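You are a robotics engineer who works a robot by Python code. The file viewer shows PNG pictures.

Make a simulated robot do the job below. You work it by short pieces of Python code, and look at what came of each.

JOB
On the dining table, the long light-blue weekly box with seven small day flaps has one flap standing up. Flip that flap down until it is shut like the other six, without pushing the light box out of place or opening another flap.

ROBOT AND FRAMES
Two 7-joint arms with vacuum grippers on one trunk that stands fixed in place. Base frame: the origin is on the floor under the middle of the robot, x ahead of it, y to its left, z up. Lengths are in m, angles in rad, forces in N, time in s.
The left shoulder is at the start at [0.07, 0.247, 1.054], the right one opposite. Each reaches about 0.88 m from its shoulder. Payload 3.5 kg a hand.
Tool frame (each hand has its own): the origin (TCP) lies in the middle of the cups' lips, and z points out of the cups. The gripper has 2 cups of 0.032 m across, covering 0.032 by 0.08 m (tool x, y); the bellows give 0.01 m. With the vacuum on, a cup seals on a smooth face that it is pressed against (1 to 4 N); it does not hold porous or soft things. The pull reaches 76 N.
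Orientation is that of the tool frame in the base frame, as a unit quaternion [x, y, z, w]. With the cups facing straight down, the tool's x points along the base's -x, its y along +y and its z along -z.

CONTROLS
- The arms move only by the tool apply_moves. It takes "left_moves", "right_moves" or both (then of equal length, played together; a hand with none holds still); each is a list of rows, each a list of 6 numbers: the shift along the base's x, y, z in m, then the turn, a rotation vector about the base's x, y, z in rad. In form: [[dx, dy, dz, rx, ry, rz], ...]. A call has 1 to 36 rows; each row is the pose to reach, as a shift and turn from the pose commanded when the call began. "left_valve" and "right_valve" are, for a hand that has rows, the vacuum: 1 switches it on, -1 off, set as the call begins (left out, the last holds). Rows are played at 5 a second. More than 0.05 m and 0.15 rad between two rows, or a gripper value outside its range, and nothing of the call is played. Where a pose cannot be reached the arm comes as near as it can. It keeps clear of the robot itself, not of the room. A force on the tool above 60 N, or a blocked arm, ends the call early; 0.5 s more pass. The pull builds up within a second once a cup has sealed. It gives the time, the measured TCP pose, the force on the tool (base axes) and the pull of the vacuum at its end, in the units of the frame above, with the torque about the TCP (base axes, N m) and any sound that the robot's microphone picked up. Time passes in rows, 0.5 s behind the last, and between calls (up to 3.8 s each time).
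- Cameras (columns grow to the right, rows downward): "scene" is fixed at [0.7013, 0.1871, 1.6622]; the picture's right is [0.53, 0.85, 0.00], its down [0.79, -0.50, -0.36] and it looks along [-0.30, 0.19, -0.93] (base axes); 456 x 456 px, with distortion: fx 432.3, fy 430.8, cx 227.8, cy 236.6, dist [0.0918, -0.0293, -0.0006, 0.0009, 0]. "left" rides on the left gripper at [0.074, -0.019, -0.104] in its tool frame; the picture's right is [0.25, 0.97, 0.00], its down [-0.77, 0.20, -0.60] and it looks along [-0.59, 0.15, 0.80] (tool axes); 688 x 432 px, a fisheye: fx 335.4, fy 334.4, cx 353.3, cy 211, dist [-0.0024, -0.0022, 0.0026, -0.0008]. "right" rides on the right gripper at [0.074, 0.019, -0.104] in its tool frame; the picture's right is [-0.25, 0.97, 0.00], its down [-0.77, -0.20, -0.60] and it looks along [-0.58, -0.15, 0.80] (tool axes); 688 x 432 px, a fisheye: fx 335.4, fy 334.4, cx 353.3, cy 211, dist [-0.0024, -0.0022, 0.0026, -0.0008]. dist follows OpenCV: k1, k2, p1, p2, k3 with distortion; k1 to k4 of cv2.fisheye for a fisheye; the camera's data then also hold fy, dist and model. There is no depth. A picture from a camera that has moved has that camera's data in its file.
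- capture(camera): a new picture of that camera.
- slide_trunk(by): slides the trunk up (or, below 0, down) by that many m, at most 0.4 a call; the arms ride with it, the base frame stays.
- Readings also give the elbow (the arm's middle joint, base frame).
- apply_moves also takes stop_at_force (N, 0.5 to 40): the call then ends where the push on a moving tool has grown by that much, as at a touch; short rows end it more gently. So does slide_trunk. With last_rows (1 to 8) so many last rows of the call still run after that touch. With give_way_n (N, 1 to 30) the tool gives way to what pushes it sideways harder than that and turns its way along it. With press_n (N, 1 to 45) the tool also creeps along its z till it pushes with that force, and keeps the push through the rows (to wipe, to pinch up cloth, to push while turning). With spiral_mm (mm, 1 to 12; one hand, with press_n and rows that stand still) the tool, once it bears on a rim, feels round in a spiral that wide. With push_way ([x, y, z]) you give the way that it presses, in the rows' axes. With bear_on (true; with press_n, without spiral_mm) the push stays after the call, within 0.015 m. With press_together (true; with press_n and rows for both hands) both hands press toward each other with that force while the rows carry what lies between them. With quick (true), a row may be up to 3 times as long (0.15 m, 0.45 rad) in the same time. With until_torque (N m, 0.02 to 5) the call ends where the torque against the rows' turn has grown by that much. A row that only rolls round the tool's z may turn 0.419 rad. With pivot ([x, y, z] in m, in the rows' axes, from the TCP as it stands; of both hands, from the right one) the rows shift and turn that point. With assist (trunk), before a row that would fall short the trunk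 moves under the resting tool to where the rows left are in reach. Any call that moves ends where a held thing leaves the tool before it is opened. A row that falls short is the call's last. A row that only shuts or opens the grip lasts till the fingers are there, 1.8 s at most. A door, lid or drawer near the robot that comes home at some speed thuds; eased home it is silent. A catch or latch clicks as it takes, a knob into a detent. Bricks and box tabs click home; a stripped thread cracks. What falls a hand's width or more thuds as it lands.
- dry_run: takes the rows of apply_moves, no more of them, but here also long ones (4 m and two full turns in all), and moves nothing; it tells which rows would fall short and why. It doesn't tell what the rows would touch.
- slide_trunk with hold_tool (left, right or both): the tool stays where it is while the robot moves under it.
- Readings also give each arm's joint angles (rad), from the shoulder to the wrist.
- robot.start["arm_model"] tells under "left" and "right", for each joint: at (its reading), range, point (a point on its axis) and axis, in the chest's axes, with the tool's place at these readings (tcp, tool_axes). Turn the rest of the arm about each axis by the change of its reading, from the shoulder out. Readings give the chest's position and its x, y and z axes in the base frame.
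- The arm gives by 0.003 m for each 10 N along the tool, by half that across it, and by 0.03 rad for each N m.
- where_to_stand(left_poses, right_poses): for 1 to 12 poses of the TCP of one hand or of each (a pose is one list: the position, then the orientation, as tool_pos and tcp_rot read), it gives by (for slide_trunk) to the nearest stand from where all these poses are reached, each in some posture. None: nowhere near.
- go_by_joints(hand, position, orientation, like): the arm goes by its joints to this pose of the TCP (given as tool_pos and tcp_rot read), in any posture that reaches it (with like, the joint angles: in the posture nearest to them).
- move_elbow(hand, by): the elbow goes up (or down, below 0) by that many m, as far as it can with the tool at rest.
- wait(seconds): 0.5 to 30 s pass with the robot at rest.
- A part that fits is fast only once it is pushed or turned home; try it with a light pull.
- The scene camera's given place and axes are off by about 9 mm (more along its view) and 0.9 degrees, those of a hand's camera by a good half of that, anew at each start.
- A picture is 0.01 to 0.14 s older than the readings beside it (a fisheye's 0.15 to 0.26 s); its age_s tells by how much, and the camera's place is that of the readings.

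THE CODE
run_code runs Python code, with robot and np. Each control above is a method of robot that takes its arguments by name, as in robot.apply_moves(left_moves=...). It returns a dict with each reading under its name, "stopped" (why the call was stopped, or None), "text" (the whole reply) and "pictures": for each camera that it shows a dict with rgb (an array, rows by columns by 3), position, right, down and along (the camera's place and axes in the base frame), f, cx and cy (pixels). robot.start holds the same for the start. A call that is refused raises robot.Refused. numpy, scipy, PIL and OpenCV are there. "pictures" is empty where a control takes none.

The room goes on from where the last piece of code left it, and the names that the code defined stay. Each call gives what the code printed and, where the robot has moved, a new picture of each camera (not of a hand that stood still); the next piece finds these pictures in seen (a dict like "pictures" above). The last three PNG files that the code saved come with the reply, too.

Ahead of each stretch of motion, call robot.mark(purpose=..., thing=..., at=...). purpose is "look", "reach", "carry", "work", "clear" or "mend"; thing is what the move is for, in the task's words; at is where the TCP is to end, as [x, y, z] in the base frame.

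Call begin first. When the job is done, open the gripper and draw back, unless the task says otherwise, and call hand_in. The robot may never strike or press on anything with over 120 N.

Request:
begin()

```text
The code runs in /workdir/runs/start0.
time_s: 0.0
left_tool_pos: [0.4248, 0.473, 1.0563]
left_tcp_rot: [0.001, 1.0, 0.001, -0.001]
left_contact_force: [-0.4, 0.4, 0.8]
left_torque: [-0.03, 0.0, -0.03]
left_pull: 0.1
left_joint angles: [2.658, -0.098, -1.026, 1.82, -0.859, -0.949, -0.202]
left_elbow: [0.2512, 0.2399, 1.3649]
right_tool_pos: [0.4589, 0.0105, 0.9988]
right_tcp_rot: [0.0, 1.0, 0.0, 0.0]
right_contact_force: [-0.5, 0.3, -0.5]
right_torque: [0.02, 0.01, -0.02]
right_pull: 0.0
right_joint angles: [2.676, -0.124, 0.73, 1.765, 0.363, -0.915, 0.419]
right_elbow: [0.2492, -0.1847, 1.3565]
trunk travel left (down, up): [-0.55, 0.29]
chest position: [0.0004, 0.0004, 1.0545]
chest axes: [[1.0, -0.0004, -0.0001], [0.0004, 1.0, -0.0001], [0.0001, 0.0001, 1.0]]
at 0 s; pictures: scene, right, left
```

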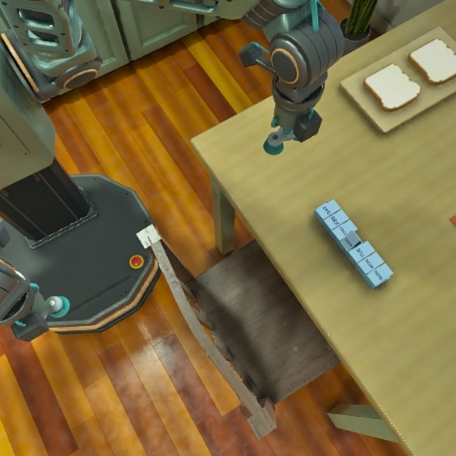

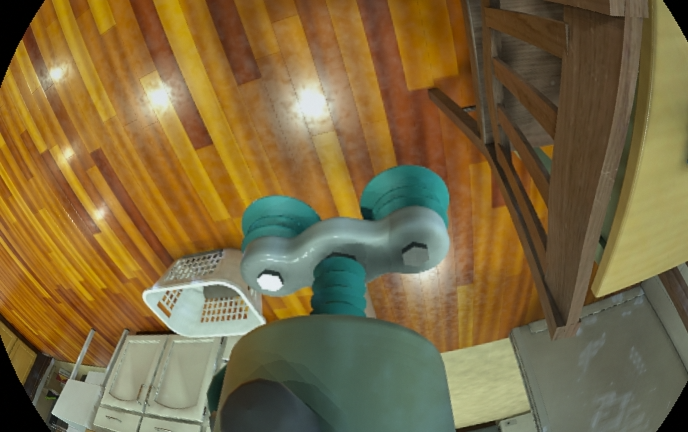

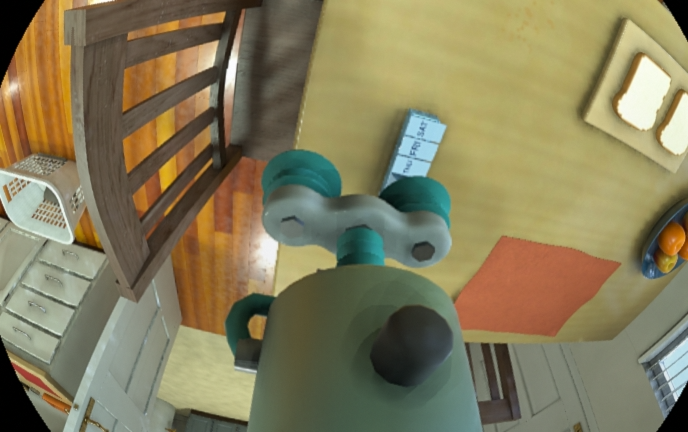

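```python
from PIL import Image
import cv2
print(robot.start.keys())
for k,v in robot.start['pictures'].items():
    print(k,{a:(b if a!='rgb' else b.shape) for a,b in v.items()})
print(robot.start['arm_model'])
P0=robot.start['pictures']
def crop(img,box,s,name):
    im=Image.fromarray(img).crop(box)
    im=im.resize((im.width*s,im.height*s),Image.BICUBIC); im.save(name)
crop(P0['scene']['rgb'],(300,185,410,300),8,'a.png')
crop(P0['left']['rgb'],(360,95,470,210),8,'b.png')
```

```text
dict_keys(['stopped', 'text', 'time_s', 'left_tool_pos', 'left_tcp_rot', 'left_contact_force', 'left_torque', 'left_pull', 'left_joint angles', 'left_elbow', 'right_tool_pos', 'right_tcp_rot', 'right_contact_force', 'right_torque', 'right_pull', 'right_joint angles', 'right_elbow', 'trunk travel left (down, up)', 'chest position', 'chest axes', 'pictures', 'arm_model'])
scene {'position': array([0.7013, 0.1871, 1.6622]), 'right': array([0.5318, 0.8469, 0.    ]), 'down': array([ 0.7904, -0.4963, -0.3591]), 'along': array([-0.3042,  0.191 , -0.9333]), 'f': 432.3, 'cx': 227.8, 'cy': 236.6, 'fy': 430.8, 'dist': array([ 0.0918, -0.0293, -0.0006,  0.0009,  0.    ]), 'model': 'radial', 'age_s': 0.068, 'rgb': (456, 456, 3)}
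right {'position': array([0.3838, 0.0316, 1.1049]), 'right': array([ 2.540e-01,  9.672e-01, -4.000e-04]), 'down': array([ 0.7699, -0.202 ,  0.6054]), 'along': array([ 0.5854, -0.154 , -0.7959]), 'f': 335.4, 'cx': 353.3, 'cy': 211.0, 'fy': 334.4, 'dist': array([-0.0024, -0.0022,  0.0026, -0.0008]), 'model': 'fisheye', 'age_s': 0.238, 'rgb': (432, 688, 3)}
left {'position': array([0.3504, 0.4539, 1.1603]), 'right': array([-0.2528,  0.9675,  0.0024]), 'down': array([0.7712, 0.2   , 0.6043]), 'along': array([ 0.5842,  0.1547, -0.7967]), 'f': 335.4, 'cx': 353.3, 'cy': 211.0, 'fy': 334.4, 'dist': array([-0.0024, -0.0022,  0.0026, -0.0008]), 'model': 'fisheye', 'age_s': 0.172, 'rgb': (432, 688, 3)}
{'left': {'at': [2.65796, -0.09791, -1.02538, 1.82038, -0.85853, -0.94876, -0.20246], 'range': [[-1.15192, 2.96706], [-0.40143, 2.56563], [-2.56563, 2.56563], [0.03491, 2.51327], [-1.46608, 1.46608], [-2.00713, 2.00713], [-3.00197, 3.00197]], 'point': [[0.0699, 0.1741, 0.0001], [0.0699, 0.2466, 0.0001], [0.1195, 0.2361, 0.0945], [0.2506, 0.238, 0.3097], [0.3628, 0.4589, 0.2378], [0.4246, 0.4716, 0.1925], [0.4245, 0.4717, 0.1375]], 'axis': [[0.0, -1.0, -0.0001], [-0.8853, -0.0001, 0.465], [-0.4627, 0.098, -0.8811], [-0.7333, 0.5162, 0.4425], [0.5714, 0.1152, 0.8125], [0.2003, -0.9797, -0.0019], [0.0006, -0.0019, 1.0]], 'slides': [False, False, False, False, False, False, False], 'tcp': [0.4245, 0.472, 0.0025], 'tool_axes': [[-1.0, 0.0007, 0.0006], [0.0007, 1.0, 0.0019], [-0.0006, 0.0019, -1.0]]}, 'right': {'at': [2.67576, -0.12357, 0.72972, 1.76383, 0.3639, -0.91385, 0.41853], 'range': [[-1.15192, 2.96706], [-0.40143, 2.56563], [-2.56563, 2.56563], [0.03491, 2.51327], [-1.46608, 1.46608], [-2.00713, 2.00713], [-3.00197, 3.00197]], 'point': [[0.0699, -0.1743, 0.0001], [0.0699, -0.2469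, 0.0], [0.1176, -0.2337, 0.0951], [0.2486, -0.1823, 0.3041], [0.4021, -0.0144, 0.1827], [0.4584, 0.0106, 0.1352], [0.4584, 0.0106, 0.0802]], 'axis': [[0.0, -1.0, -0.0001], [0.8935, 0.0001, -0.449], [0.4456, 0.1232, 0.8867], [-0.637, 0.7396, 0.2173], [-0.558, -0.2478, -0.792], [0.406, -0.9139, -0.0001], [0.0002, 0.0001, -1.0]], 'slides': [False, False, False, False, False, False, False], 'tcp': [0.4584, 0.0107, -0.0548], 'tool_axes': [[-1.0, 0.0005, -0.0002], [0.0005, 1.0, 0.0001], [0.0002, 0.0001, -1.0]]}}
at 0 s; pictures: a.png, b.png
```

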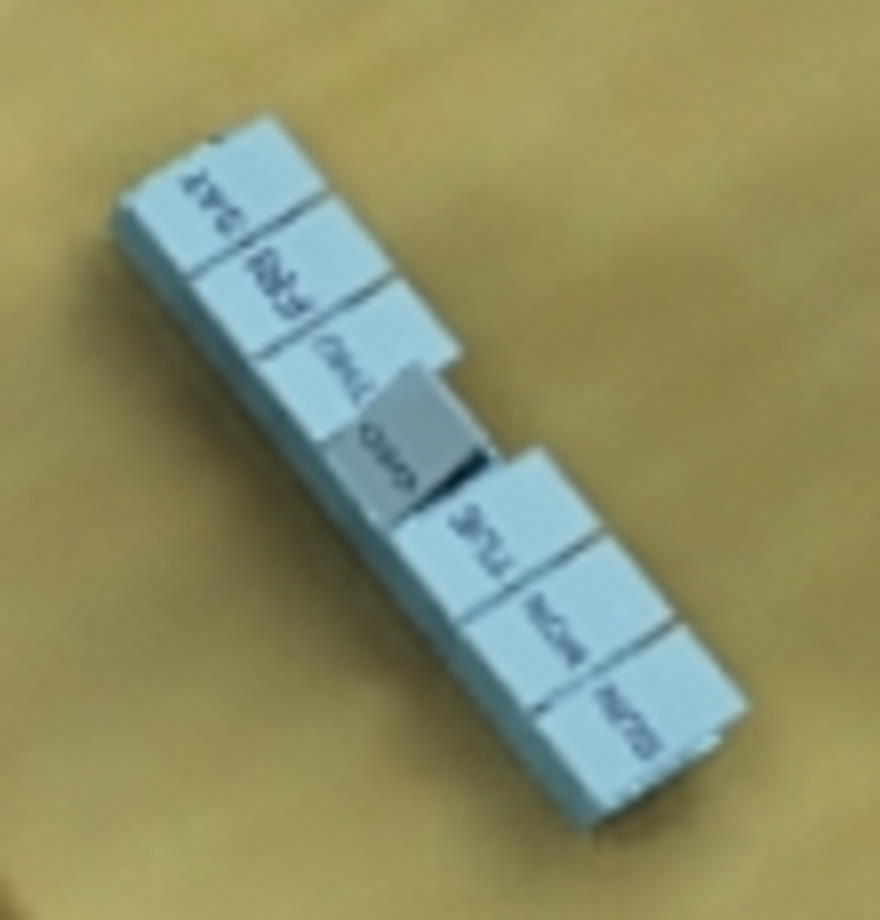

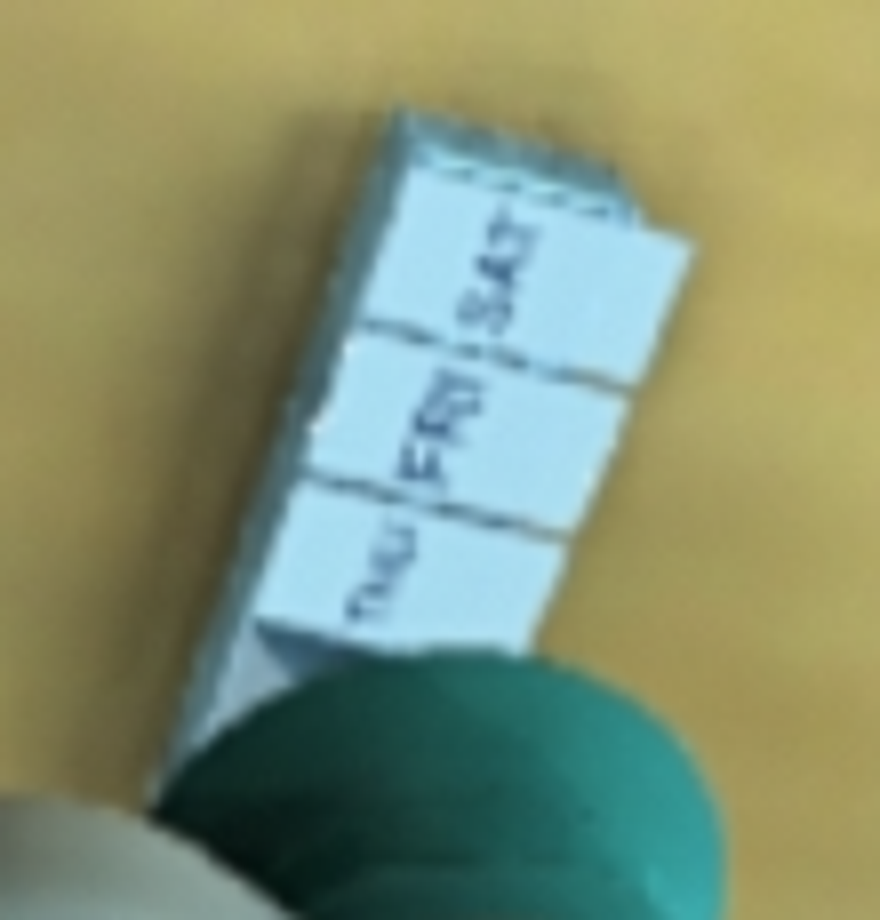

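```python
def Kof(c): return np.array([[c['f'],0,c['cx']],[0,c['fy'],c['cy']],[0,0,1.]])
def ray(c,uv):
    p=np.array(uv,float).reshape(1,1,2)
    if c['model']=='fisheye': n=cv2.fisheye.undistortPoints(p,Kof(c),np.array(c['dist'],float)).ravel()
    else: n=cv2.undistortPoints(p,Kof(c),np.array(c['dist'],float)).ravel()
    d=n[0]*np.array(c['right'])+n[1]*np.array(c['down'])+np.array(c['along'])
    return np.array(c['position']),d/np.linalg.norm(d)
def proj(c,X):
    X=np.atleast_2d(X)-np.array(c['position'])
    Q=np.stack([X@np.array(c['right']),X@np.array(c['down']),X@np.array(c['along'])],1)
    if c['model']=='fisheye': return cv2.fisheye.projectPoints(Q.reshape(-1,1,3),np.zeros(3),np.zeros(3),Kof(c),np.array(c['dist'],float))[0].reshape(-1,2)
    return cv2.projectPoints(Q,np.zeros(3),np.zeros(3),Kof(c),np.array(c['dist'],float))[0].reshape(-1,2)
def tri(rs):
    A=np.zeros((3,3));b=np.zeros(3)
    for o,d in rs:
        M=np.eye(3)-np.outer(d,d);A+=M;b+=M@o
    X=np.linalg.solve(A,b)
    return X,[np.linalg.norm(np.cross(X-o,d)) for o,d in rs]
def onz(c,uv,z):
    o,d=ray(c,uv);return o+d*(z-o[2])/d[2]
S=lambda x,y:(300+x/8-.5,185+y/8-.5)
L=lambda x,y:(360+x/8-.5,95+y/8-.5)
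prs=[((270,113),(697,240)),((330,193),(637,392)),((398,275),(570,540)),((190,277),(360,325)),((256,360),(303,478)),((322,445),(255,622)),((125,198),(412,168))]
for a,b in prs:
    print(tri([ray(P0['scene'],S(*a)),ray(P0['left'],L(*b))]))
crop(P0['scene']['rgb'],(0,0,456,456),3,'a.png')
crop(P0['left']['rgb'],(0,0,688,432),2,'b.png')
```

```text
(array([0.46598058, 0.60478427, 0.7948155 ]), [np.float64(0.004676756805878142), np.float64(0.0046767568058784835)])
(array([0.49353419, 0.60584261, 0.79196672]), [np.float64(0.004095477706298053), np.float64(0.004095477706298002)])
(array([0.52241914, 0.60668664, 0.78984277]), [np.float64(0.004685667598003464), np.float64(0.004685667598003599)])
(array([0.49389146, 0.55839757, 0.79501835]), [np.float64(0.00324579003734263), np.float64(0.003245790037342677)])
(array([0.52232125, 0.55942405, 0.79240271]), [np.float64(0.0036178901887984464), np.float64(0.003617890188798103)])
(array([0.55077657, 0.56096065, 0.7891928 ]), [np.float64(0.003387554902256018), np.float64(0.003387554902256058)])
(array([0.46640626, 0.55633525, 0.79862172]), [np.float64(0.002959962138771304), np.float64(0.0029599621387712423)])
at 0 s; pictures: a.png, b.png
```

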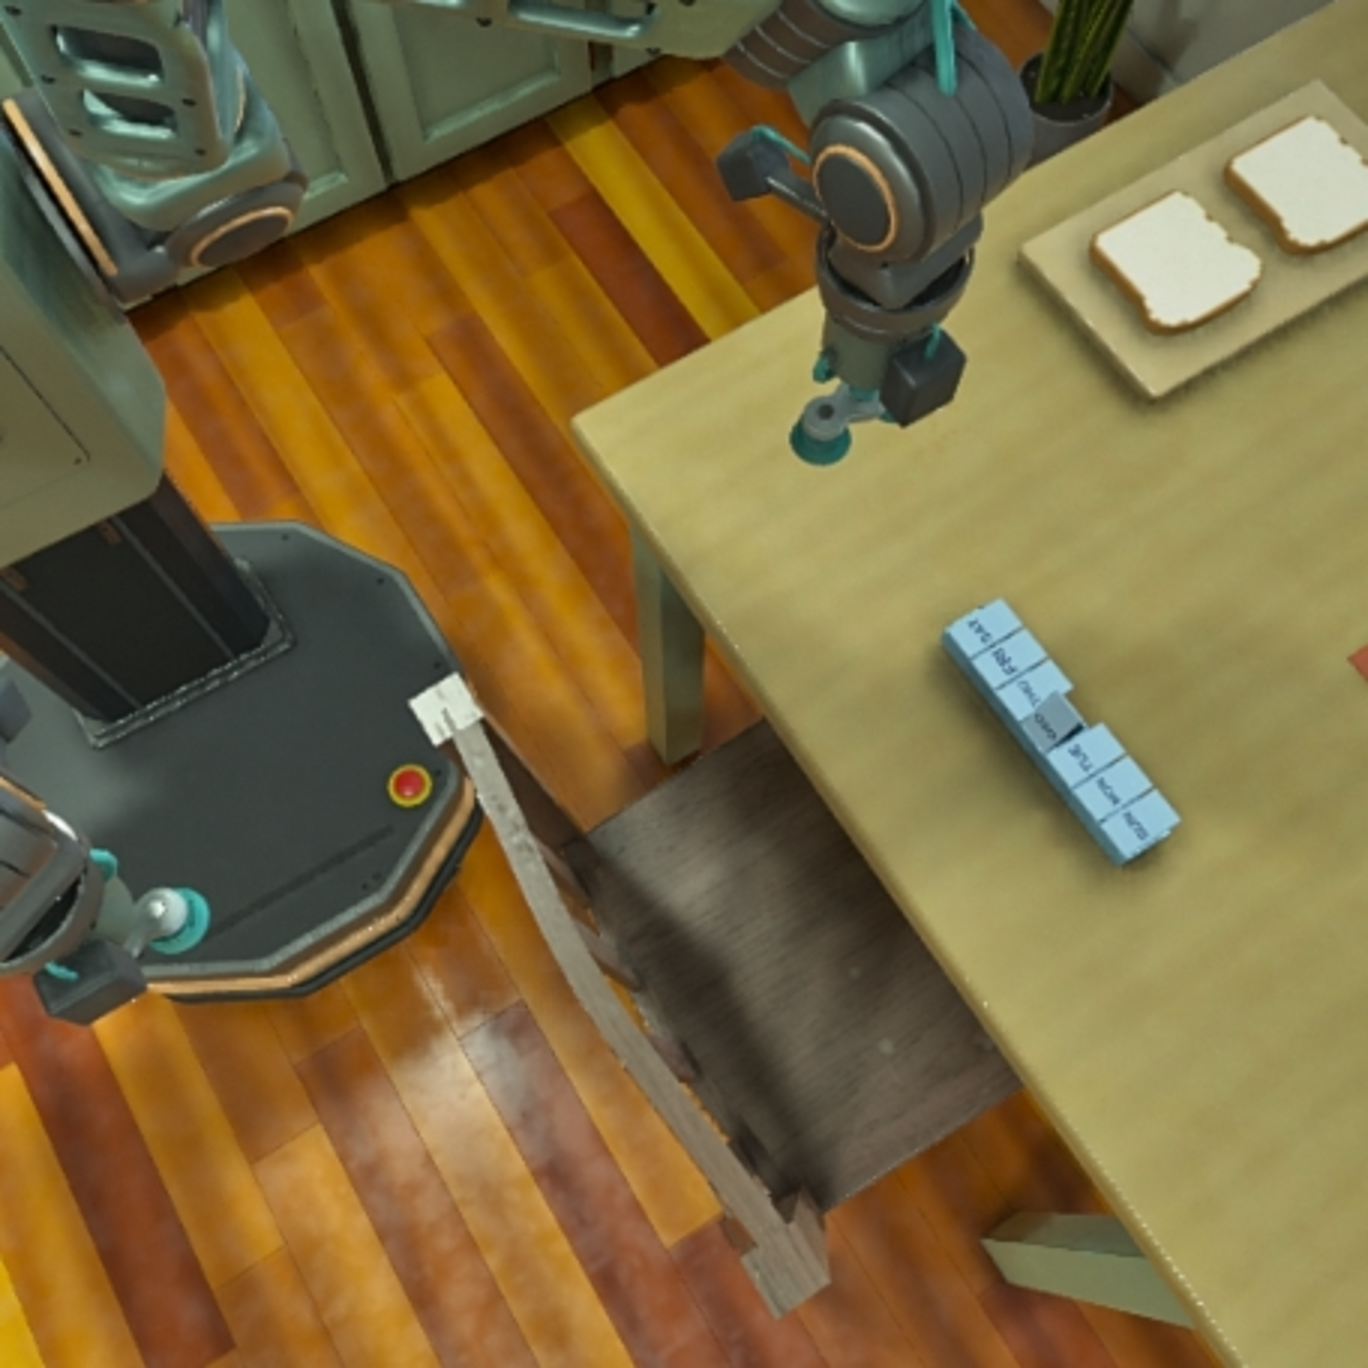

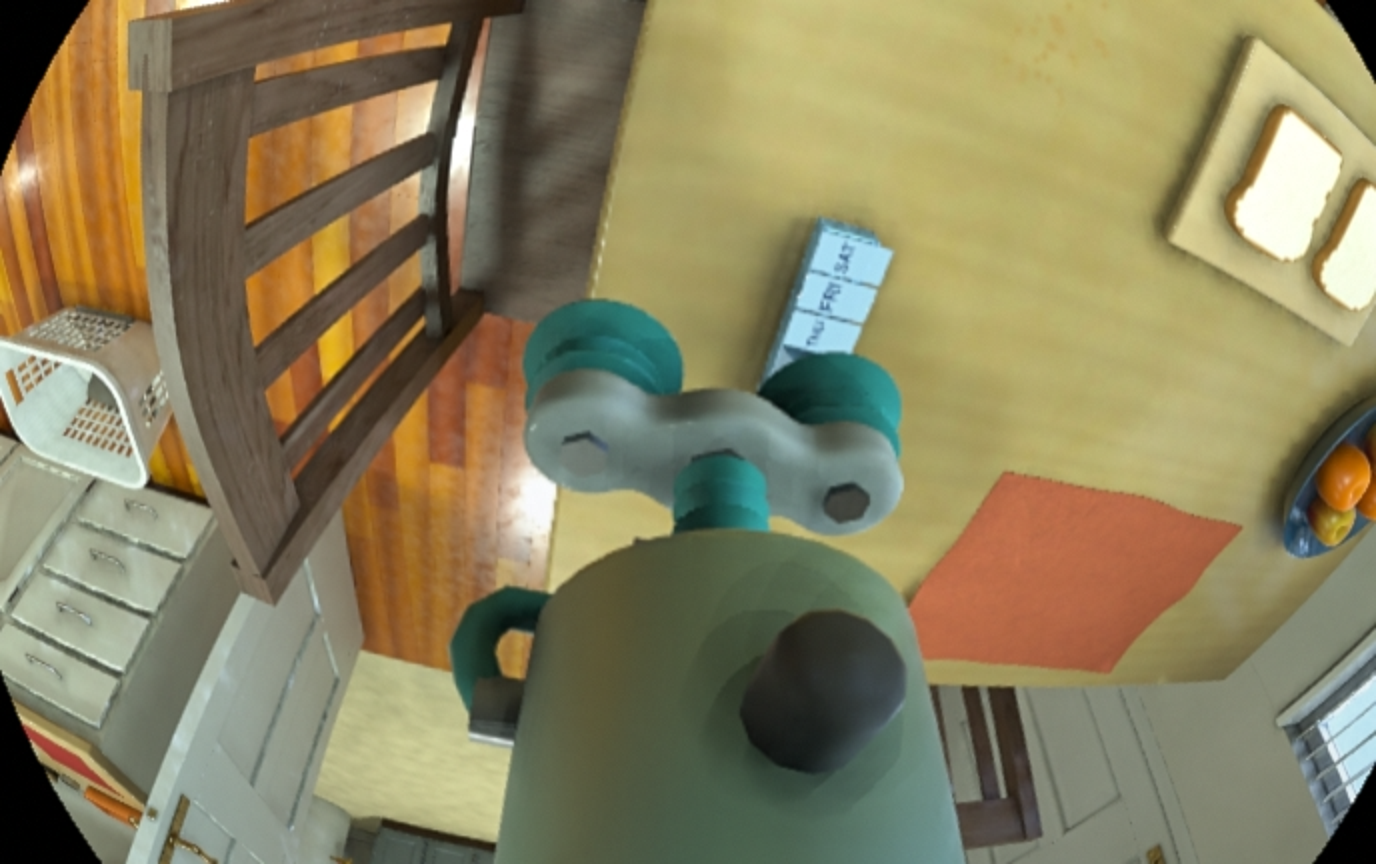

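```python
from scipy.spatial.transform import Rotation as R
from scipy.optimize import least_squares
sc=P0['scene']
z=0.792
for n,p in dict(h0=(125,198),t0=(270,113),h3=(322,445),h4=(390,527),t3=(464,353),t4=(540,447),h7=(600,808),t7=(751,707)).items():
    print(n,onz(sc,S(*p),z).round(4))
for hp,tp in [((322,445),(415,363)),((390,527),(487,447))]:
    h=onz(sc,S(*hp),z)
    o,d=ray(sc,S(*tp))
    for zz in (0.82,0.83,0.835,0.84):
        q=onz(sc,S(*tp),zz); print(zz,(q-h).round(4),np.linalg.norm(q-h).round(4),np.degrees(np.arctan2((q-h)[2],(q-h)[1])).round(1))
R0=R.from_quat(robot.start['left_tcp_rot'])
Rd=R.from_quat([0,1,0,0])
Rt=R.from_rotvec([0,0,0.025])*R.from_rotvec([-np.radians(20),0,0])*Rd
print(Rt.as_matrix().round(3))
rim=np.array([0,0.04,0])
tgt=np.array([0.563,0.548,0.875])-Rt.apply(rim)
print(tgt)
dp=tgt-np.array(robot.start['left_tool_pos']); dr=(Rt*R0.inv()).as_rotvec()
end=np.array([0.563,0.592,0.785])-Rt.apply(rim)-np.array(robot.start['left_tool_pos'])
print(robot.dry_run(left_moves=[list(dp)+list(dr),list(end)+list(dr)])['text'])
```

```text
h0 [0.4651 0.5623 0.792 ]
t0 [0.4653 0.6113 0.792 ]
h3 [0.5517 0.5634 0.792 ]
h4 [0.5797 0.5642 0.792 ]
t3 [0.5506 0.6115 0.792 ]
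t4 [0.5826 0.6115 0.792 ]
h7 [0.6682 0.5619 0.792 ]
t7 [0.6673 0.6114 0.792 ]
0.82 [-0.0007  0.0221  0.028 ] 0.0357 51.7
0.83 [0.001  0.0174 0.038 ] 0.0418 65.4
0.835 [0.0019 0.015  0.043 ] 0.0456 70.8
0.84 [0.0028 0.0126 0.048 ] 0.0497 75.2
0.82 [-0.0004  0.0223  0.028 ] 0.0358 51.5
0.83 [0.0011 0.0175 0.038 ] 0.0419 65.3
0.835 [0.0018 0.0151 0.043 ] 0.0456 70.6
0.84 [0.0025 0.0128 0.048 ] 0.0497 75.1
[[-1.    -0.023  0.009]
 [-0.025  0.939 -0.342]
 [ 0.    -0.342 -0.94 ]]
[0.56393959 0.51042404 0.88868081]
every row is in reach
at 0 s; pictures: scene
```

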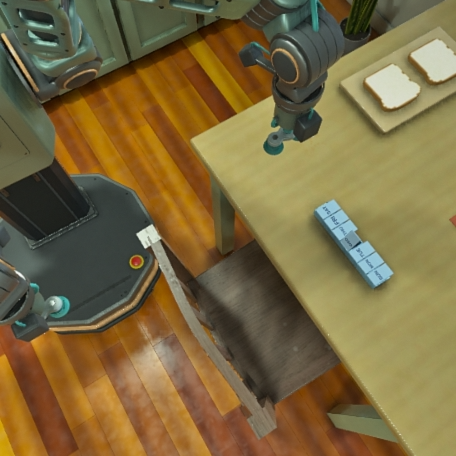

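```python
Rt=R.from_rotvec([-np.radians(20),0,0])*Rd
rim=np.array([0,0.04,0])
tgt=np.array([0.565,0.545,0.862])-Rt.apply(rim)
p0=np.array(robot.start['left_tool_pos'])
dp=tgt-p0; dr=(Rt*R0.inv()).as_rotvec()
N=11
rows=[]
for i in range(1,N+1):
    t=i/N; s=t*t*(3-2*t)
    rows.append(list(dp*s)+list(dr*s))
robot.mark(purpose='reach',thing='the standing flap of the weekly box',at=[float(v) for v in tgt])
r=robot.apply_moves(left_moves=rows,left_valve=-1)
print(r['text'])
cmd=tgt.copy()
```

```text
time_s: 2.7
left_tool_pos: [0.5649, 0.5067, 0.8768]
left_tcp_rot: [0.0, 0.985, -0.173, 0.001]
left_contact_force: [-0.2, -0.8, -0.3]
left_torque: [0.0, 0.02, -0.01]
left_pull: 0.1
left_joint angles: [2.208, 0.501, -0.499, 1.173, -0.848, -1.023, 0.026]
left_elbow: [0.3325, 0.4324, 1.2148]
right_tool_pos: [0.459, 0.0105, 0.9987]
right_tcp_rot: [0.001, 1.0, 0.0, 0.0]
right_contact_force: [-0.4, -0.2, -0.1]
right_torque: [0.01, -0.02, -0.02]
right_pull: 0.0
right_joint angles: [2.676, -0.124, 0.73, 1.763, 0.365, -0.915, 0.419]
right_elbow: [0.2492, -0.1847, 1.3565]
left joints allow a turn about the tool's z of: [3.491, -4.538]
trunk travel left (down, up): [-0.55, 0.29]
chest position: [0.0003, 0.0002, 1.0545]
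chest axes: [[1.0, 0.0, -0.0001], [0.0, 1.0, 0.0], [0.0001, 0.0, 1.0]]
at 3 s; pictures: scene, left
```

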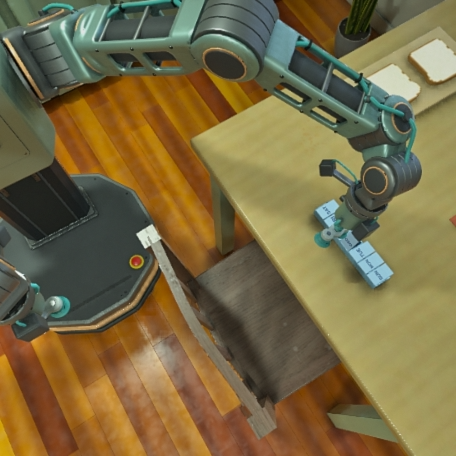

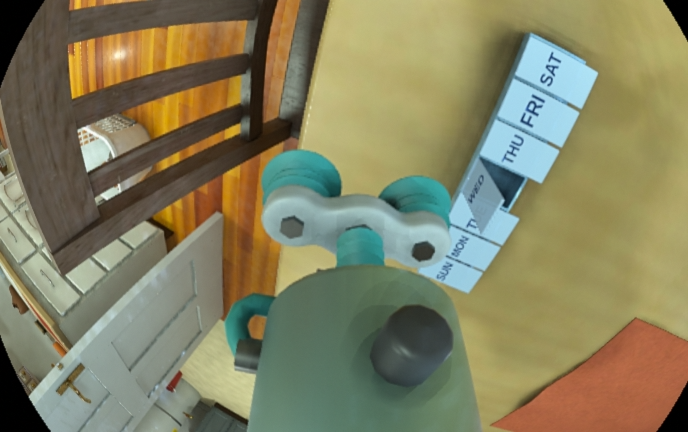

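```python
P1={k:dict(v) for k,v in seen.items()}
print({a:b for a,b in P1['left'].items() if a!='rgb'})
crop(P1['left']['rgb'],(410,20,610,300),5,'a.png')
crop(P1['left']['rgb'],(440,130,560,250),9,'b.png')
crop(P1['left']['rgb'],(250,135,470,275),5,'c.png')
```

```text
{'position': array([0.4913, 0.5244, 0.9819]), 'right': array([-0.2525,  0.9088, -0.3322]), 'down': array([0.7688, 0.3969, 0.5014]), 'along': array([ 0.5875, -0.1288, -0.7988]), 'f': 335.4, 'cx': 353.3, 'cy': 211.0, 'fy': 334.4, 'dist': array([-0.0024, -0.0022,  0.0026, -0.0008]), 'model': 'fisheye', 'age_s': 0.165}
at 3 s; pictures: a.png, b.png, c.png
```

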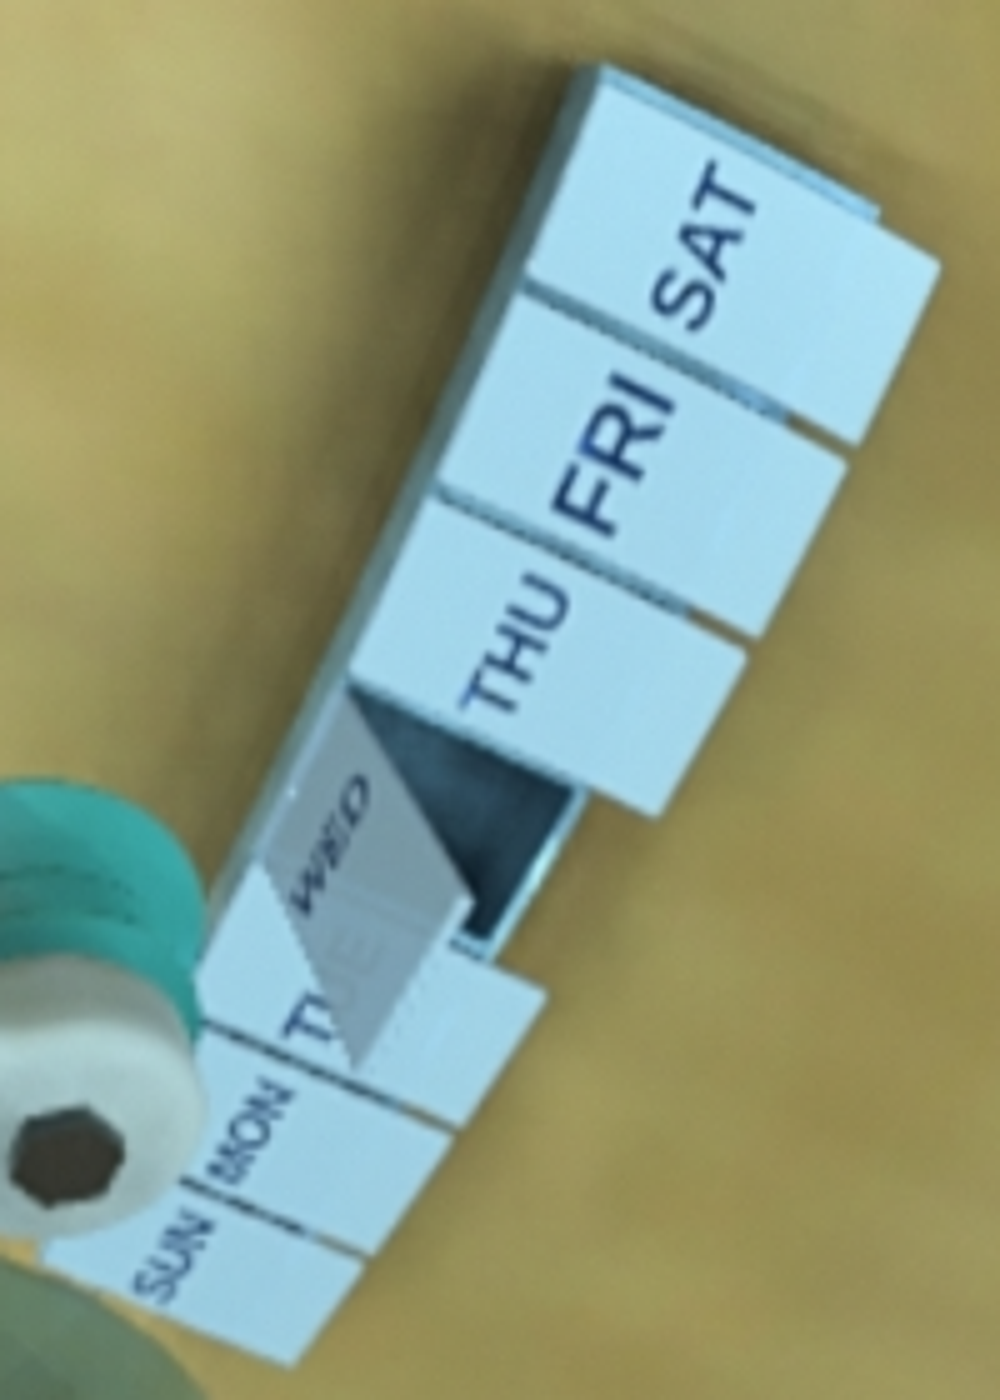

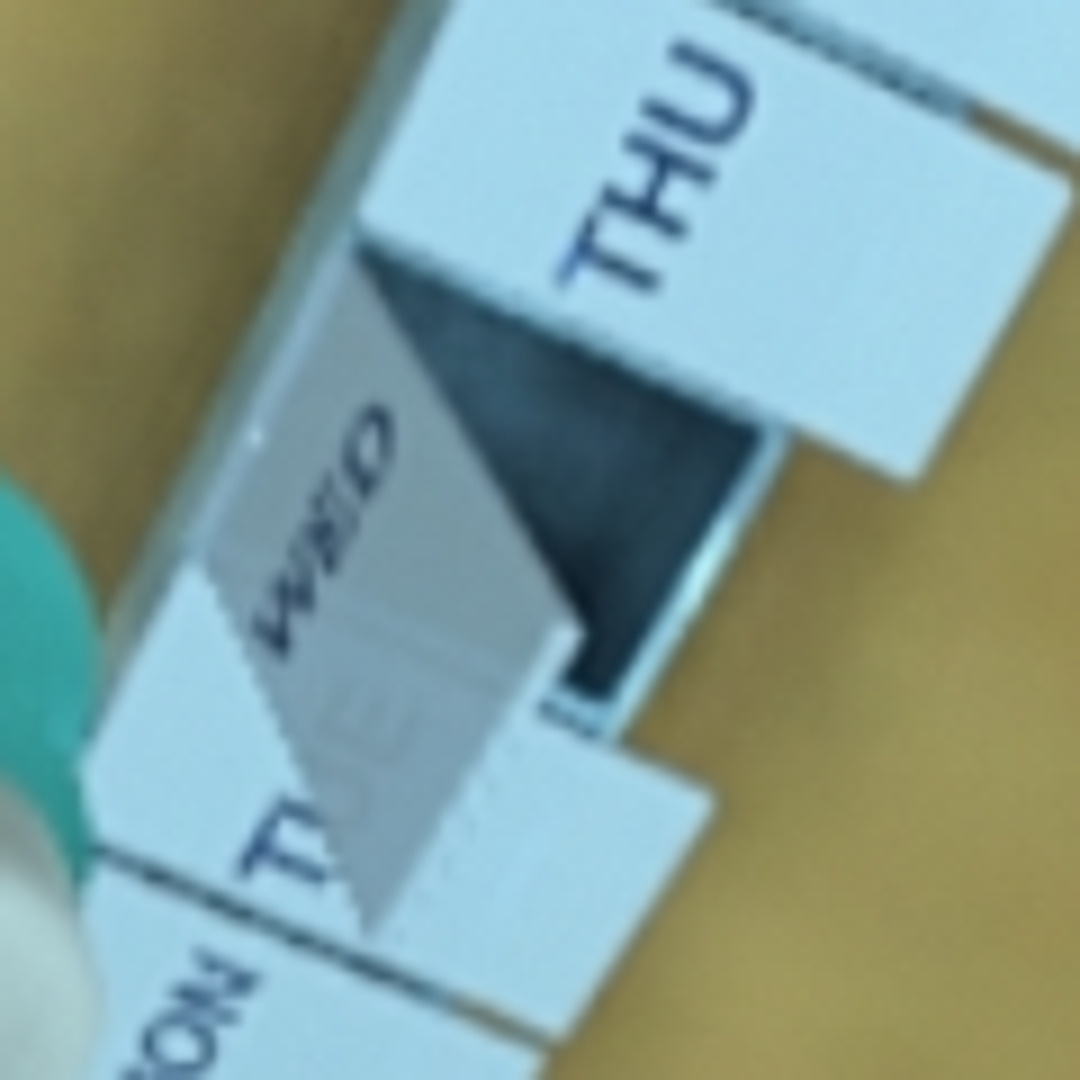

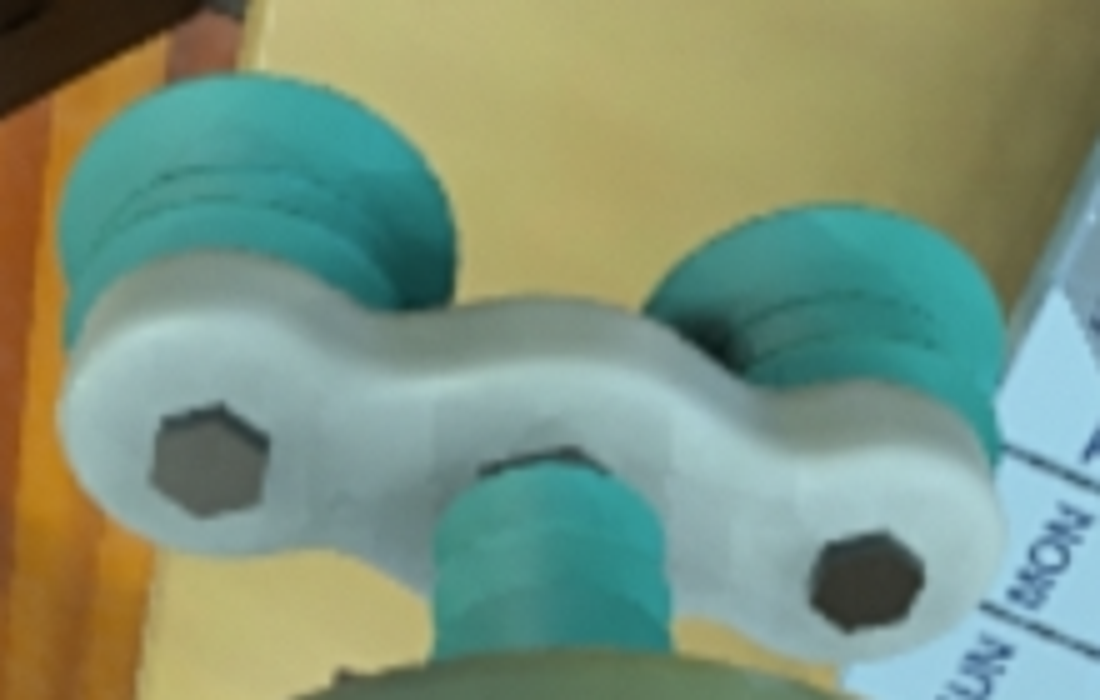

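```python
A=lambda x,y:(410+x/5-.5,20+y/5-.5)
B=lambda x,y:(440+x/9-.5,130+y/9-.5)
C=lambda x,y:(250+x/5-.5,135+y/5-.5)
# obs: (flap idx 0=SAT.., side -1/0.5/+1, along 0/1, uv)
o1=[(0,-1,0,A(603,84)),(0,-1,1,A(942,264)),(0,1,0,A(526,272)),(0,1,1,A(858,446)),(1,-1,0,A(521,294)),(1,-1,1,A(850,464)),(1,1,0,A(437,482)),(1,1,1,A(758,639)),
(2,-1,0,A(429,502)),(2,-1,1,A(750,657)),(2,1,0,B(356,214)),(2,1,1,B(912,488)),(4,-1,1,B(717,797)),(4,1,1,B(560,1044)),(4,-1,0,B(190,568)),(5,-1,1,A(455,1137)),(5,1,1,A(375,1256)),(6,-1,1,A(365,1267)),(6,1,1,A(292,1368)),
(3,-1,1,B(560,620)),(3,1,1,B(368,940))]
o0=[(0,-1,0,L(412,168)),(0,-1,1,L(697,240)),(0,2,1,L(637,392)),(1,2,1,L(570,540)),(0,2,0,L(360,325)),(1,2,0,L(303,478)),(2,1,0,L(255,618))]
osn=[(0,-1,0,S(125,200)),(0,-1,1,S(272,113)),(0,2,1,S(330,193)),(1,2,1,S(398,275)),(0,2,0,S(190,277)),(1,2,0,S(256,360)),(2,1,1,S(464,353)),(4,-1,1,S(540,447)),(4,2,1,S(606,531)),(5,2,1,S(678,619)),(6,1,1,S(751,707)),(6,1,0,S(602,808)),(4,2,0,S(463,622)),(5,2,0,S(533,713)),(3,-1,1,S(413,365)),(3,1,1,S(485,448))]
rimL=[C(60,225),C(85,150),C(150,95),C(240,73),C(330,92),C(410,150),C(450,215),C(457,270)]
rimR=[C(650,303),C(700,250),C(770,213),C(840,203),C(910,217),C(970,265),C(1003,335)]
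def adj(c,d):
    M=np.stack([c['right'],c['down'],c['along']],1)
    M2=M@R.from_rotvec(d[3:]).as_matrix()
    c2=dict(c); c2['position']=np.array(c['position'])+M@d[:3]; c2['right'],c2['down'],c2['along']=M2.T
    return c2
def bp(b,i,s,a,ang=None):
    x0,y0,z0,yaw,pitch,w,Ln,th=b
    if ang is not None: th=ang
    u=(i-3)*pitch+(pitch/2 if s==2 else s*w/2)
    t=th if i==3 else 0
    v=np.array([u,a*Ln*np.cos(t),a*Ln*np.sin(t)])
    return np.array([x0,y0,z0])+R.from_rotvec([0,0,yaw]).apply(v)
tp1=np.array(r['left_tool_pos']);Rt1=R.from_quat(r['left_tcp_rot'])
def res(x,usecup=True):
    b=x[:8];dl=x[8:14];ds=x[14:20];zr=x[20]
    out=[]
    c1=adj(P1['left'],dl);c0=adj(P0['left'],dl);cs=adj(P0['scene'],ds)
    for c,o,sg in((c1,o1,.5),(c0,o0,.7),(cs,osn,.5)):
        X=np.array([bp(b,*q[:3]) for q in o]); out+=list(((proj(c,X)-np.array([q[3] for q in o]))/sg).ravel())
    if usecup:
      for cy,pts in((-.024,rimL),(.024,rimR)):
        for uv in pts:
            o,d=ray(c1,uv);o=Rt1.inv().apply(o-tp1);d=Rt1.inv().apply(d)
            q=o+d*(zr-o[2])/d[2]; out.append((np.hypot(q[0],q[1]-cy)-.016)/.0003)
    out+=list(dl[:3]/.003)+list(dl[3:]/.006)+list(ds[:3]/.006)+list(ds[3:]/.01)+[(zr+.0005)/.001]
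    return np.array(out)
x0=np.r_[.566,.562,.792,0,.029,.027,.048,1.3,np.zeros(13)]
for uc in (False,True):
    s=least_squares(res,x0,args=(uc,),x_scale=.01)
    cov=np.linalg.inv(s.jac.T@s.jac)
    print(uc,s.cost,s.x.round(4),np.sqrt(np.diag(cov))[:8].round(4))
print(res(s.x).round(1))
fit=s.x
c1=adj(P1['left'],fit[8:14])
for n,uv in dict(front1=B(792,430),front2=B(612,742)).items(): print(n,onz(c1,uv,fit[2]-.002))
for zz in (.76,.765,.77): print(onz(c1,A(580,65),zz))
```

```text
False 25.89840079185776 [ 5.8330e-01  5.6030e-01  7.6810e-01  6.9000e-03  3.0000e-02  2.7300e-02
  4.9300e-02  1.2343e+00  2.0000e-03  3.0000e-03 -5.6000e-03 -6.4000e-03
 -1.4300e-02 -3.8000e-03  6.0000e-04  4.3000e-03 -6.5000e-03 -1.8200e-02
 -3.0000e-04  1.8000e-03 -5.0000e-04] [0.0029 0.0027 0.0031 0.0046 0.0002 0.0002 0.0004 0.0067]
True 31.959225482610133 [ 5.824e-01  5.592e-01  7.699e-01  3.100e-03  3.000e-02  2.730e-02
  4.940e-02  1.240e+00 -2.000e-04  2.000e-03 -7.600e-03 -7.500e-03
 -1.200e-02  3.000e-03 -1.100e-03  4.300e-03 -9.000e-03 -1.670e-02
 -2.000e-04  4.500e-03 -1.000e-04] [0.0007 0.0006 0.002  0.0031 0.0002 0.0002 0.0004 0.006 ]
[ 0.9 -0.8  0.2 -0.4  0.5  1.2 -0.2 -0.1 -0.6 -0.  -0.6 -0.1  0.5 -0.6
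 -0.  -0.1  0.5 -1.4 -0.5 -0.5  0.7  1.6 -0.  -1.  -0.   1.1  0.5 -1.2
  0.3 -1.  -0.4  0.9 -0.4 -0.6  0.6 -0.7  0.4 -1.  -1.   1.7 -0.1  0.8
  0.  -0.2 -0.4  1.3 -0.6  0.8  0.3  1.1 -0.5 -0.3 -0.3  0.2 -0.7  0.4
  0.5 -0.2 -0.8 -0.   0.3 -0.6 -0.1 -0.4 -0.4  0.3 -0.4  0.6 -0.3  0.2
 -0.3  0.1  0.3  0.1  0.5  0.5  0.1  0.4  0.3 -0.6 -0.6  0.8 -0.1  0.9
  1.1 -0.9 -0.3 -1.   0.6 -0.3 -0.7 -0.3 -0.7 -0.9  0.4  1.2  0.  -0.1
  0.8  1.1  0.9 -0.9  0.2 -0.1  0.7 -2.5 -1.3 -2.   0.5 -0.2  0.7 -1.5
 -1.7 -0.   0.5  0.4]
front1 [0.56707278 0.5982631  0.7679435 ]
front2 [0.59872715 0.59856795 0.7679435 ]
[0.4775737  0.55657604 0.76      ]
[0.47781014 0.55590832 0.765     ]
[0.47804658 0.55524061 0.77      ]
at 3 s; pictures: none, as the robot has not moved
```

```python
from PIL import ImageDraw
def overlay(c,pts,box,s,name):
    im=Image.fromarray(c['rgb']).crop(box); im=im.resize((im.width*s,im.height*s),Image.BICUBIC)
    d=ImageDraw.Draw(im)
    for X,col in pts:
        for u,v in proj(c,X):
            x,y=(u+.5-box[0])*s,(v+.5-box[1])*s; d.ellipse([x-1.5,y-1.5,x+1.5,y+1.5],fill=col)
    if name: im.save(name)
    return im
def rims(p,q):
    a=np.linspace(0,2*np.pi,30,endpoint=False)
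    return np.vstack([np.array(p)+R.from_quat(q).apply(np.c_[.016*np.cos(a),cy+.016*np.sin(a),0*a]) for cy in(-.024,.024)])
st=robot.start
ims=[]
for c,p,q,box in((P0['scene'],st['left_tool_pos'],st['left_tcp_rot'],(255,115,305,165)),(P1['scene'],r['left_tool_pos'],r['left_tcp_rot'],(305,210,355,260)),(P0['scene'],st['right_tool_pos'],st['right_tcp_rot'],(25,285,75,335))):
    a=overlay(c,[(rims(p,q),'red')],box,10,None); b=overlay(adj(c,fit[14:20]),[(rims(p,q),'yellow')],box,10,None)
    ims.append(np.vstack([np.array(a),np.array(b)]))
Image.fromarray(np.hstack(ims)).save('a.png')
```

```text
at 3 s; pictures: a.png
```

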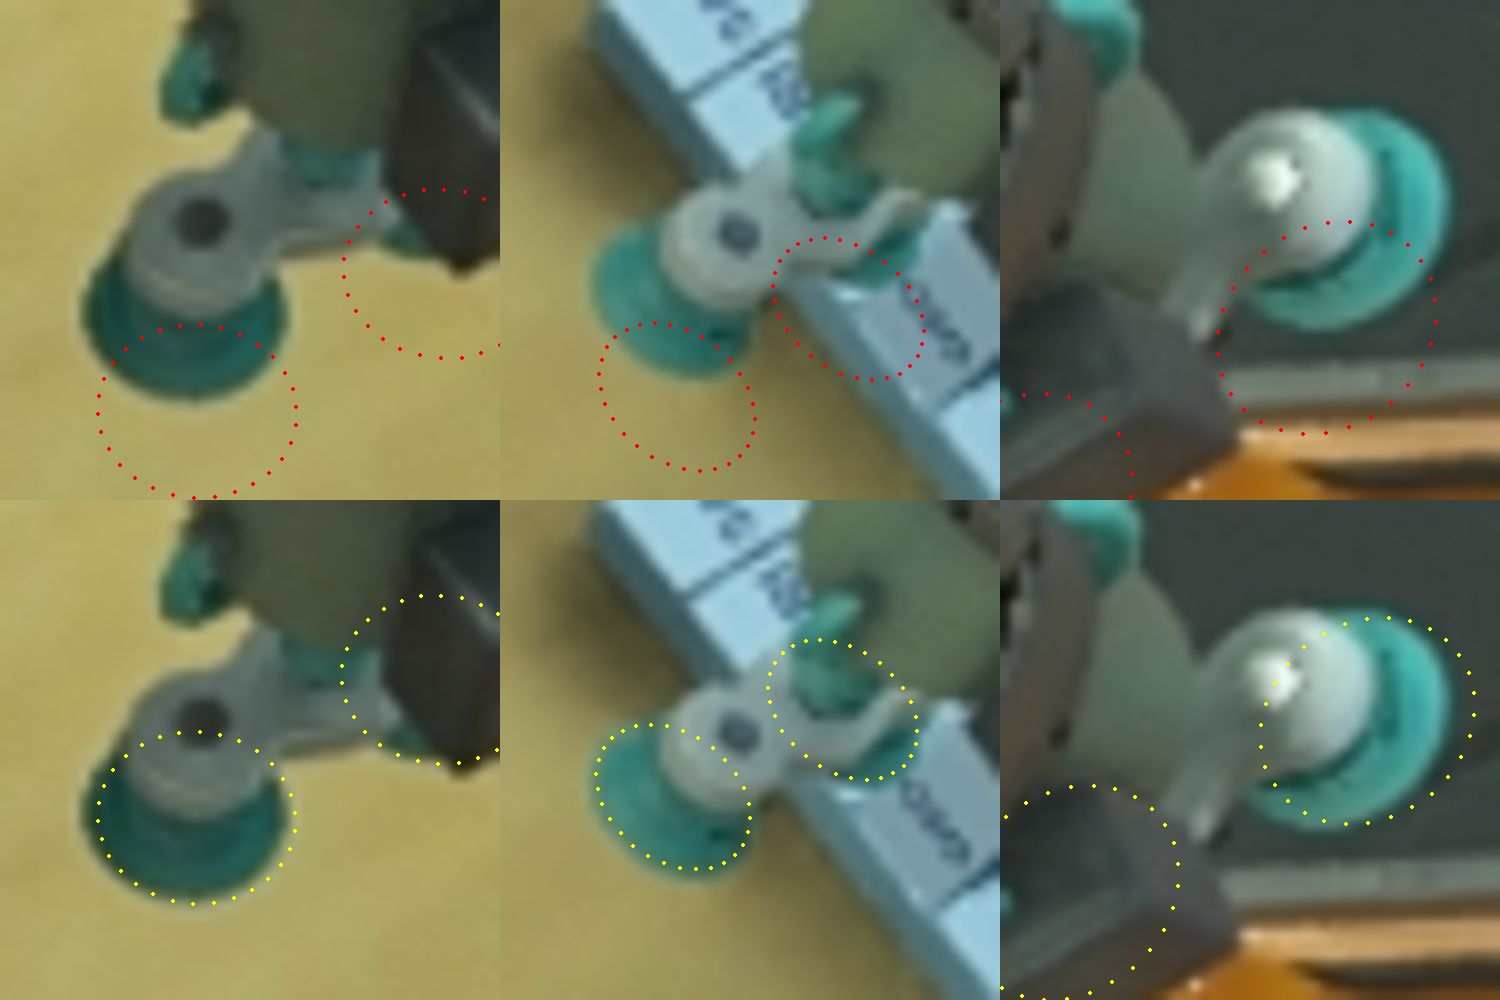

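```python
cs_=adj(P0['scene'],fit[14:20])
cupobs=[]
for p,q,cy,off in((st['left_tool_pos'],st['left_tcp_rot'],-.024,(-1.2,0)),(r['left_tool_pos'],r['left_tcp_rot'],-.024,(-.3,.4)),(st['right_tool_pos'],st['right_tcp_rot'],.024,(-2.5,-.1))):
    X=np.array(p)+R.from_quat(q).apply([0,cy,0]); cupobs.append((X,proj(cs_,X)[0]+off))
def res2(x):
    cs=adj(P0['scene'],x[14:20])
    return np.r_[res(x),np.concatenate([(proj(cs,X)[0]-uv)/.6 for X,uv in cupobs])]
s=least_squares(res2,fit,x_scale=.01);cov=np.linalg.inv(s.jac.T@s.jac)
print(s.cost,s.x.round(4),np.sqrt(np.diag(cov))[:8].round(4),res2(s.x)[-6:])
fit=s.x
```

```text
33.109648859280455 [ 5.819e-01  5.592e-01  7.715e-01  4.400e-03  2.990e-02  2.720e-02
  4.920e-02  1.240e+00 -2.000e-04  2.000e-03 -7.900e-03 -8.800e-03
 -1.160e-02  2.500e-03  3.700e-03  4.700e-03 -5.600e-03 -1.590e-02
 -3.900e-03  2.800e-03 -5.000e-04] [0.0005 0.0005 0.0013 0.0027 0.0001 0.0002 0.0003 0.006 ] [ 0.41007526 -0.42859722 -0.24933278 -0.12670051  0.3515303   0.3199321 ]
at 3 s; pictures: none, as the robot has not moved
```

```python
H=np.array([0.582,0.5592,0.7713])
def tcp_for(rad,deg): 
    t=np.radians(deg); return H+np.array([0,rad*np.cos(t),rad*np.sin(t)])-Rt.apply(rim)
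pre=tcp_for(.046,84)
robot.mark(purpose='reach',thing='the standing flap of the weekly box',at=[float(v) for v in pre])
mid=np.array([pre[0],cmd[1]+.004,pre[2]+.012])
rows=[]
for i in range(1,7):
    t=i/6; t=t*t*(3-2*t)
    p=(1-t)**2*cmd+2*t*(1-t)*mid+t*t*pre
    rows.append(list(p-cmd)+[0,0,0])
r=robot.apply_moves(left_moves=rows); cmd=pre.copy()
P2=r['pictures']; r2=r
print(r['left_tool_pos'],r['left_contact_force'],r['stopped'])
way=[tcp_for(a,b) for a,b in((.045,78),(.044,72),(.0425,66),(.041,60),(.039,53),(.037,46))]
robot.mark(purpose='work',thing='the standing flap of the weekly box',at=[float(v) for v in way[-1]])
r=robot.apply_moves(left_moves=[list(p-cmd)+[0,0,0] for p in way],stop_at_force=4); cmd=way[-1].copy()
print(r['text'],cmd)
P3=r['pictures']; r3=r
def boxpts(b,ang=None): return np.array([bp(b,i,s_,a,ang) for i in range(7) for s_ in(-1,1) for a in(0,1)])
overlay(adj(P2['left'],fit[8:14]),[(boxpts(fit[:8]),'red')],(330,0,590,300),4,'a.png')
overlay(adj(P3['left'],fit[8:14]),[(boxpts(fit[:8],np.radians(46)),'red')],(330,0,590,300),4,'b.png')
```

```text
[0.5826, 0.5254, 0.8298] [1.2, -0.2, -0.2] None
time_s: 6.0
left_tool_pos: [0.5832, 0.5464, 0.8122]
left_tcp_rot: [0.0, 0.985, -0.173, 0.001]
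left_contact_force: [-0.1, 0.4, -0.5]
left_torque: [0.02, 0.0, 0.04]
left_pull: 0.0
left_joint angles: [1.972, 0.637, -0.321, 0.897, -0.799, -1.098, -0.005]
left_elbow: [0.3415, 0.4686, 1.1369]
right_tool_pos: [0.4591, 0.0107, 0.9987]
right_tcp_rot: [0.001, 1.0, 0.0, 0.0]
right_contact_force: [0.3, -0.2, -0.3]
right_torque: [0.04, -0.04, -0.01]
right_pull: 0.1
right_joint angles: [2.676, -0.124, 0.73, 1.763, 0.365, -0.915, 0.419]
right_elbow: [0.2492, -0.1847, 1.3565]
left joints allow a turn about the tool's z of: [3.665, -4.887]
trunk travel left (down, up): [-0.55, 0.29]
chest position: [0.0004, 0.0005, 1.0545]
chest axes: [[1.0, 0.0, -0.0002], [0.0, 1.0, -0.0002], [0.0002, 0.0002, 1.0]] [0.582      0.54731465 0.81159638]
Traceback (most recent call last):
  File "code9", line 22, in <module>
    overlay(adj(P2['left'],fit[8:14]),[(boxpts(fit[:8]),'red')],(330,0,590,300),4,'a.png')
                ~~^^^^^^^^
KeyError: 'left'
at 6 s; pictures: scene, left
```

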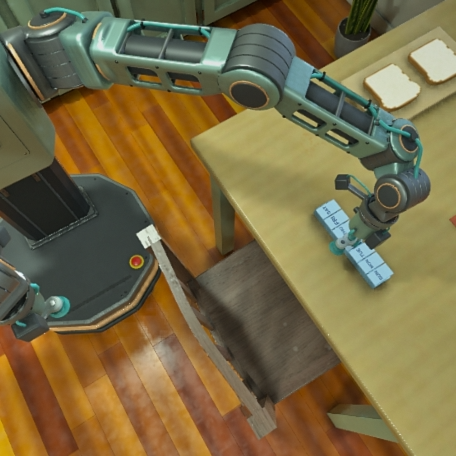

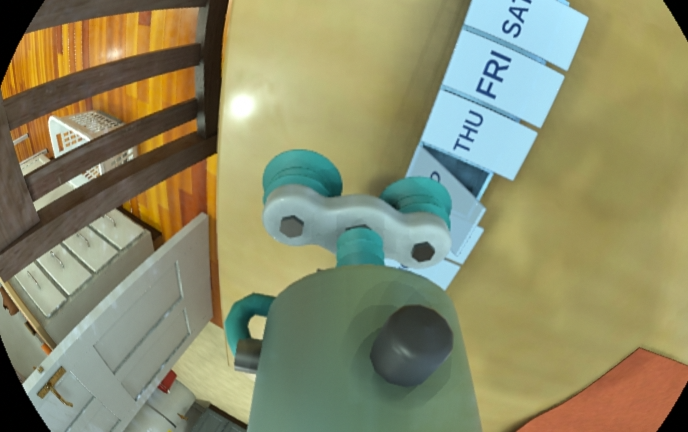

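```python
P3={k:dict(v) for k,v in seen.items()}
overlay(adj(P3['left'],fit[8:14]),[(boxpts(fit[:8],np.radians(46)),'red'),(rims(r3['left_tool_pos'],r3['left_tcp_rot']),'yellow')],(360,0,600,300),4,'a.png')
crop(P3['left']['rgb'],(380,120,530,300),7,'b.png')
overlay(adj(P3['scene'],fit[14:20]),[(boxpts(fit[:8],np.radians(46)),'red')],(300,185,410,300),8,'c.png')
```

```text
at 6 s; pictures: a.png, b.png, c.png
```

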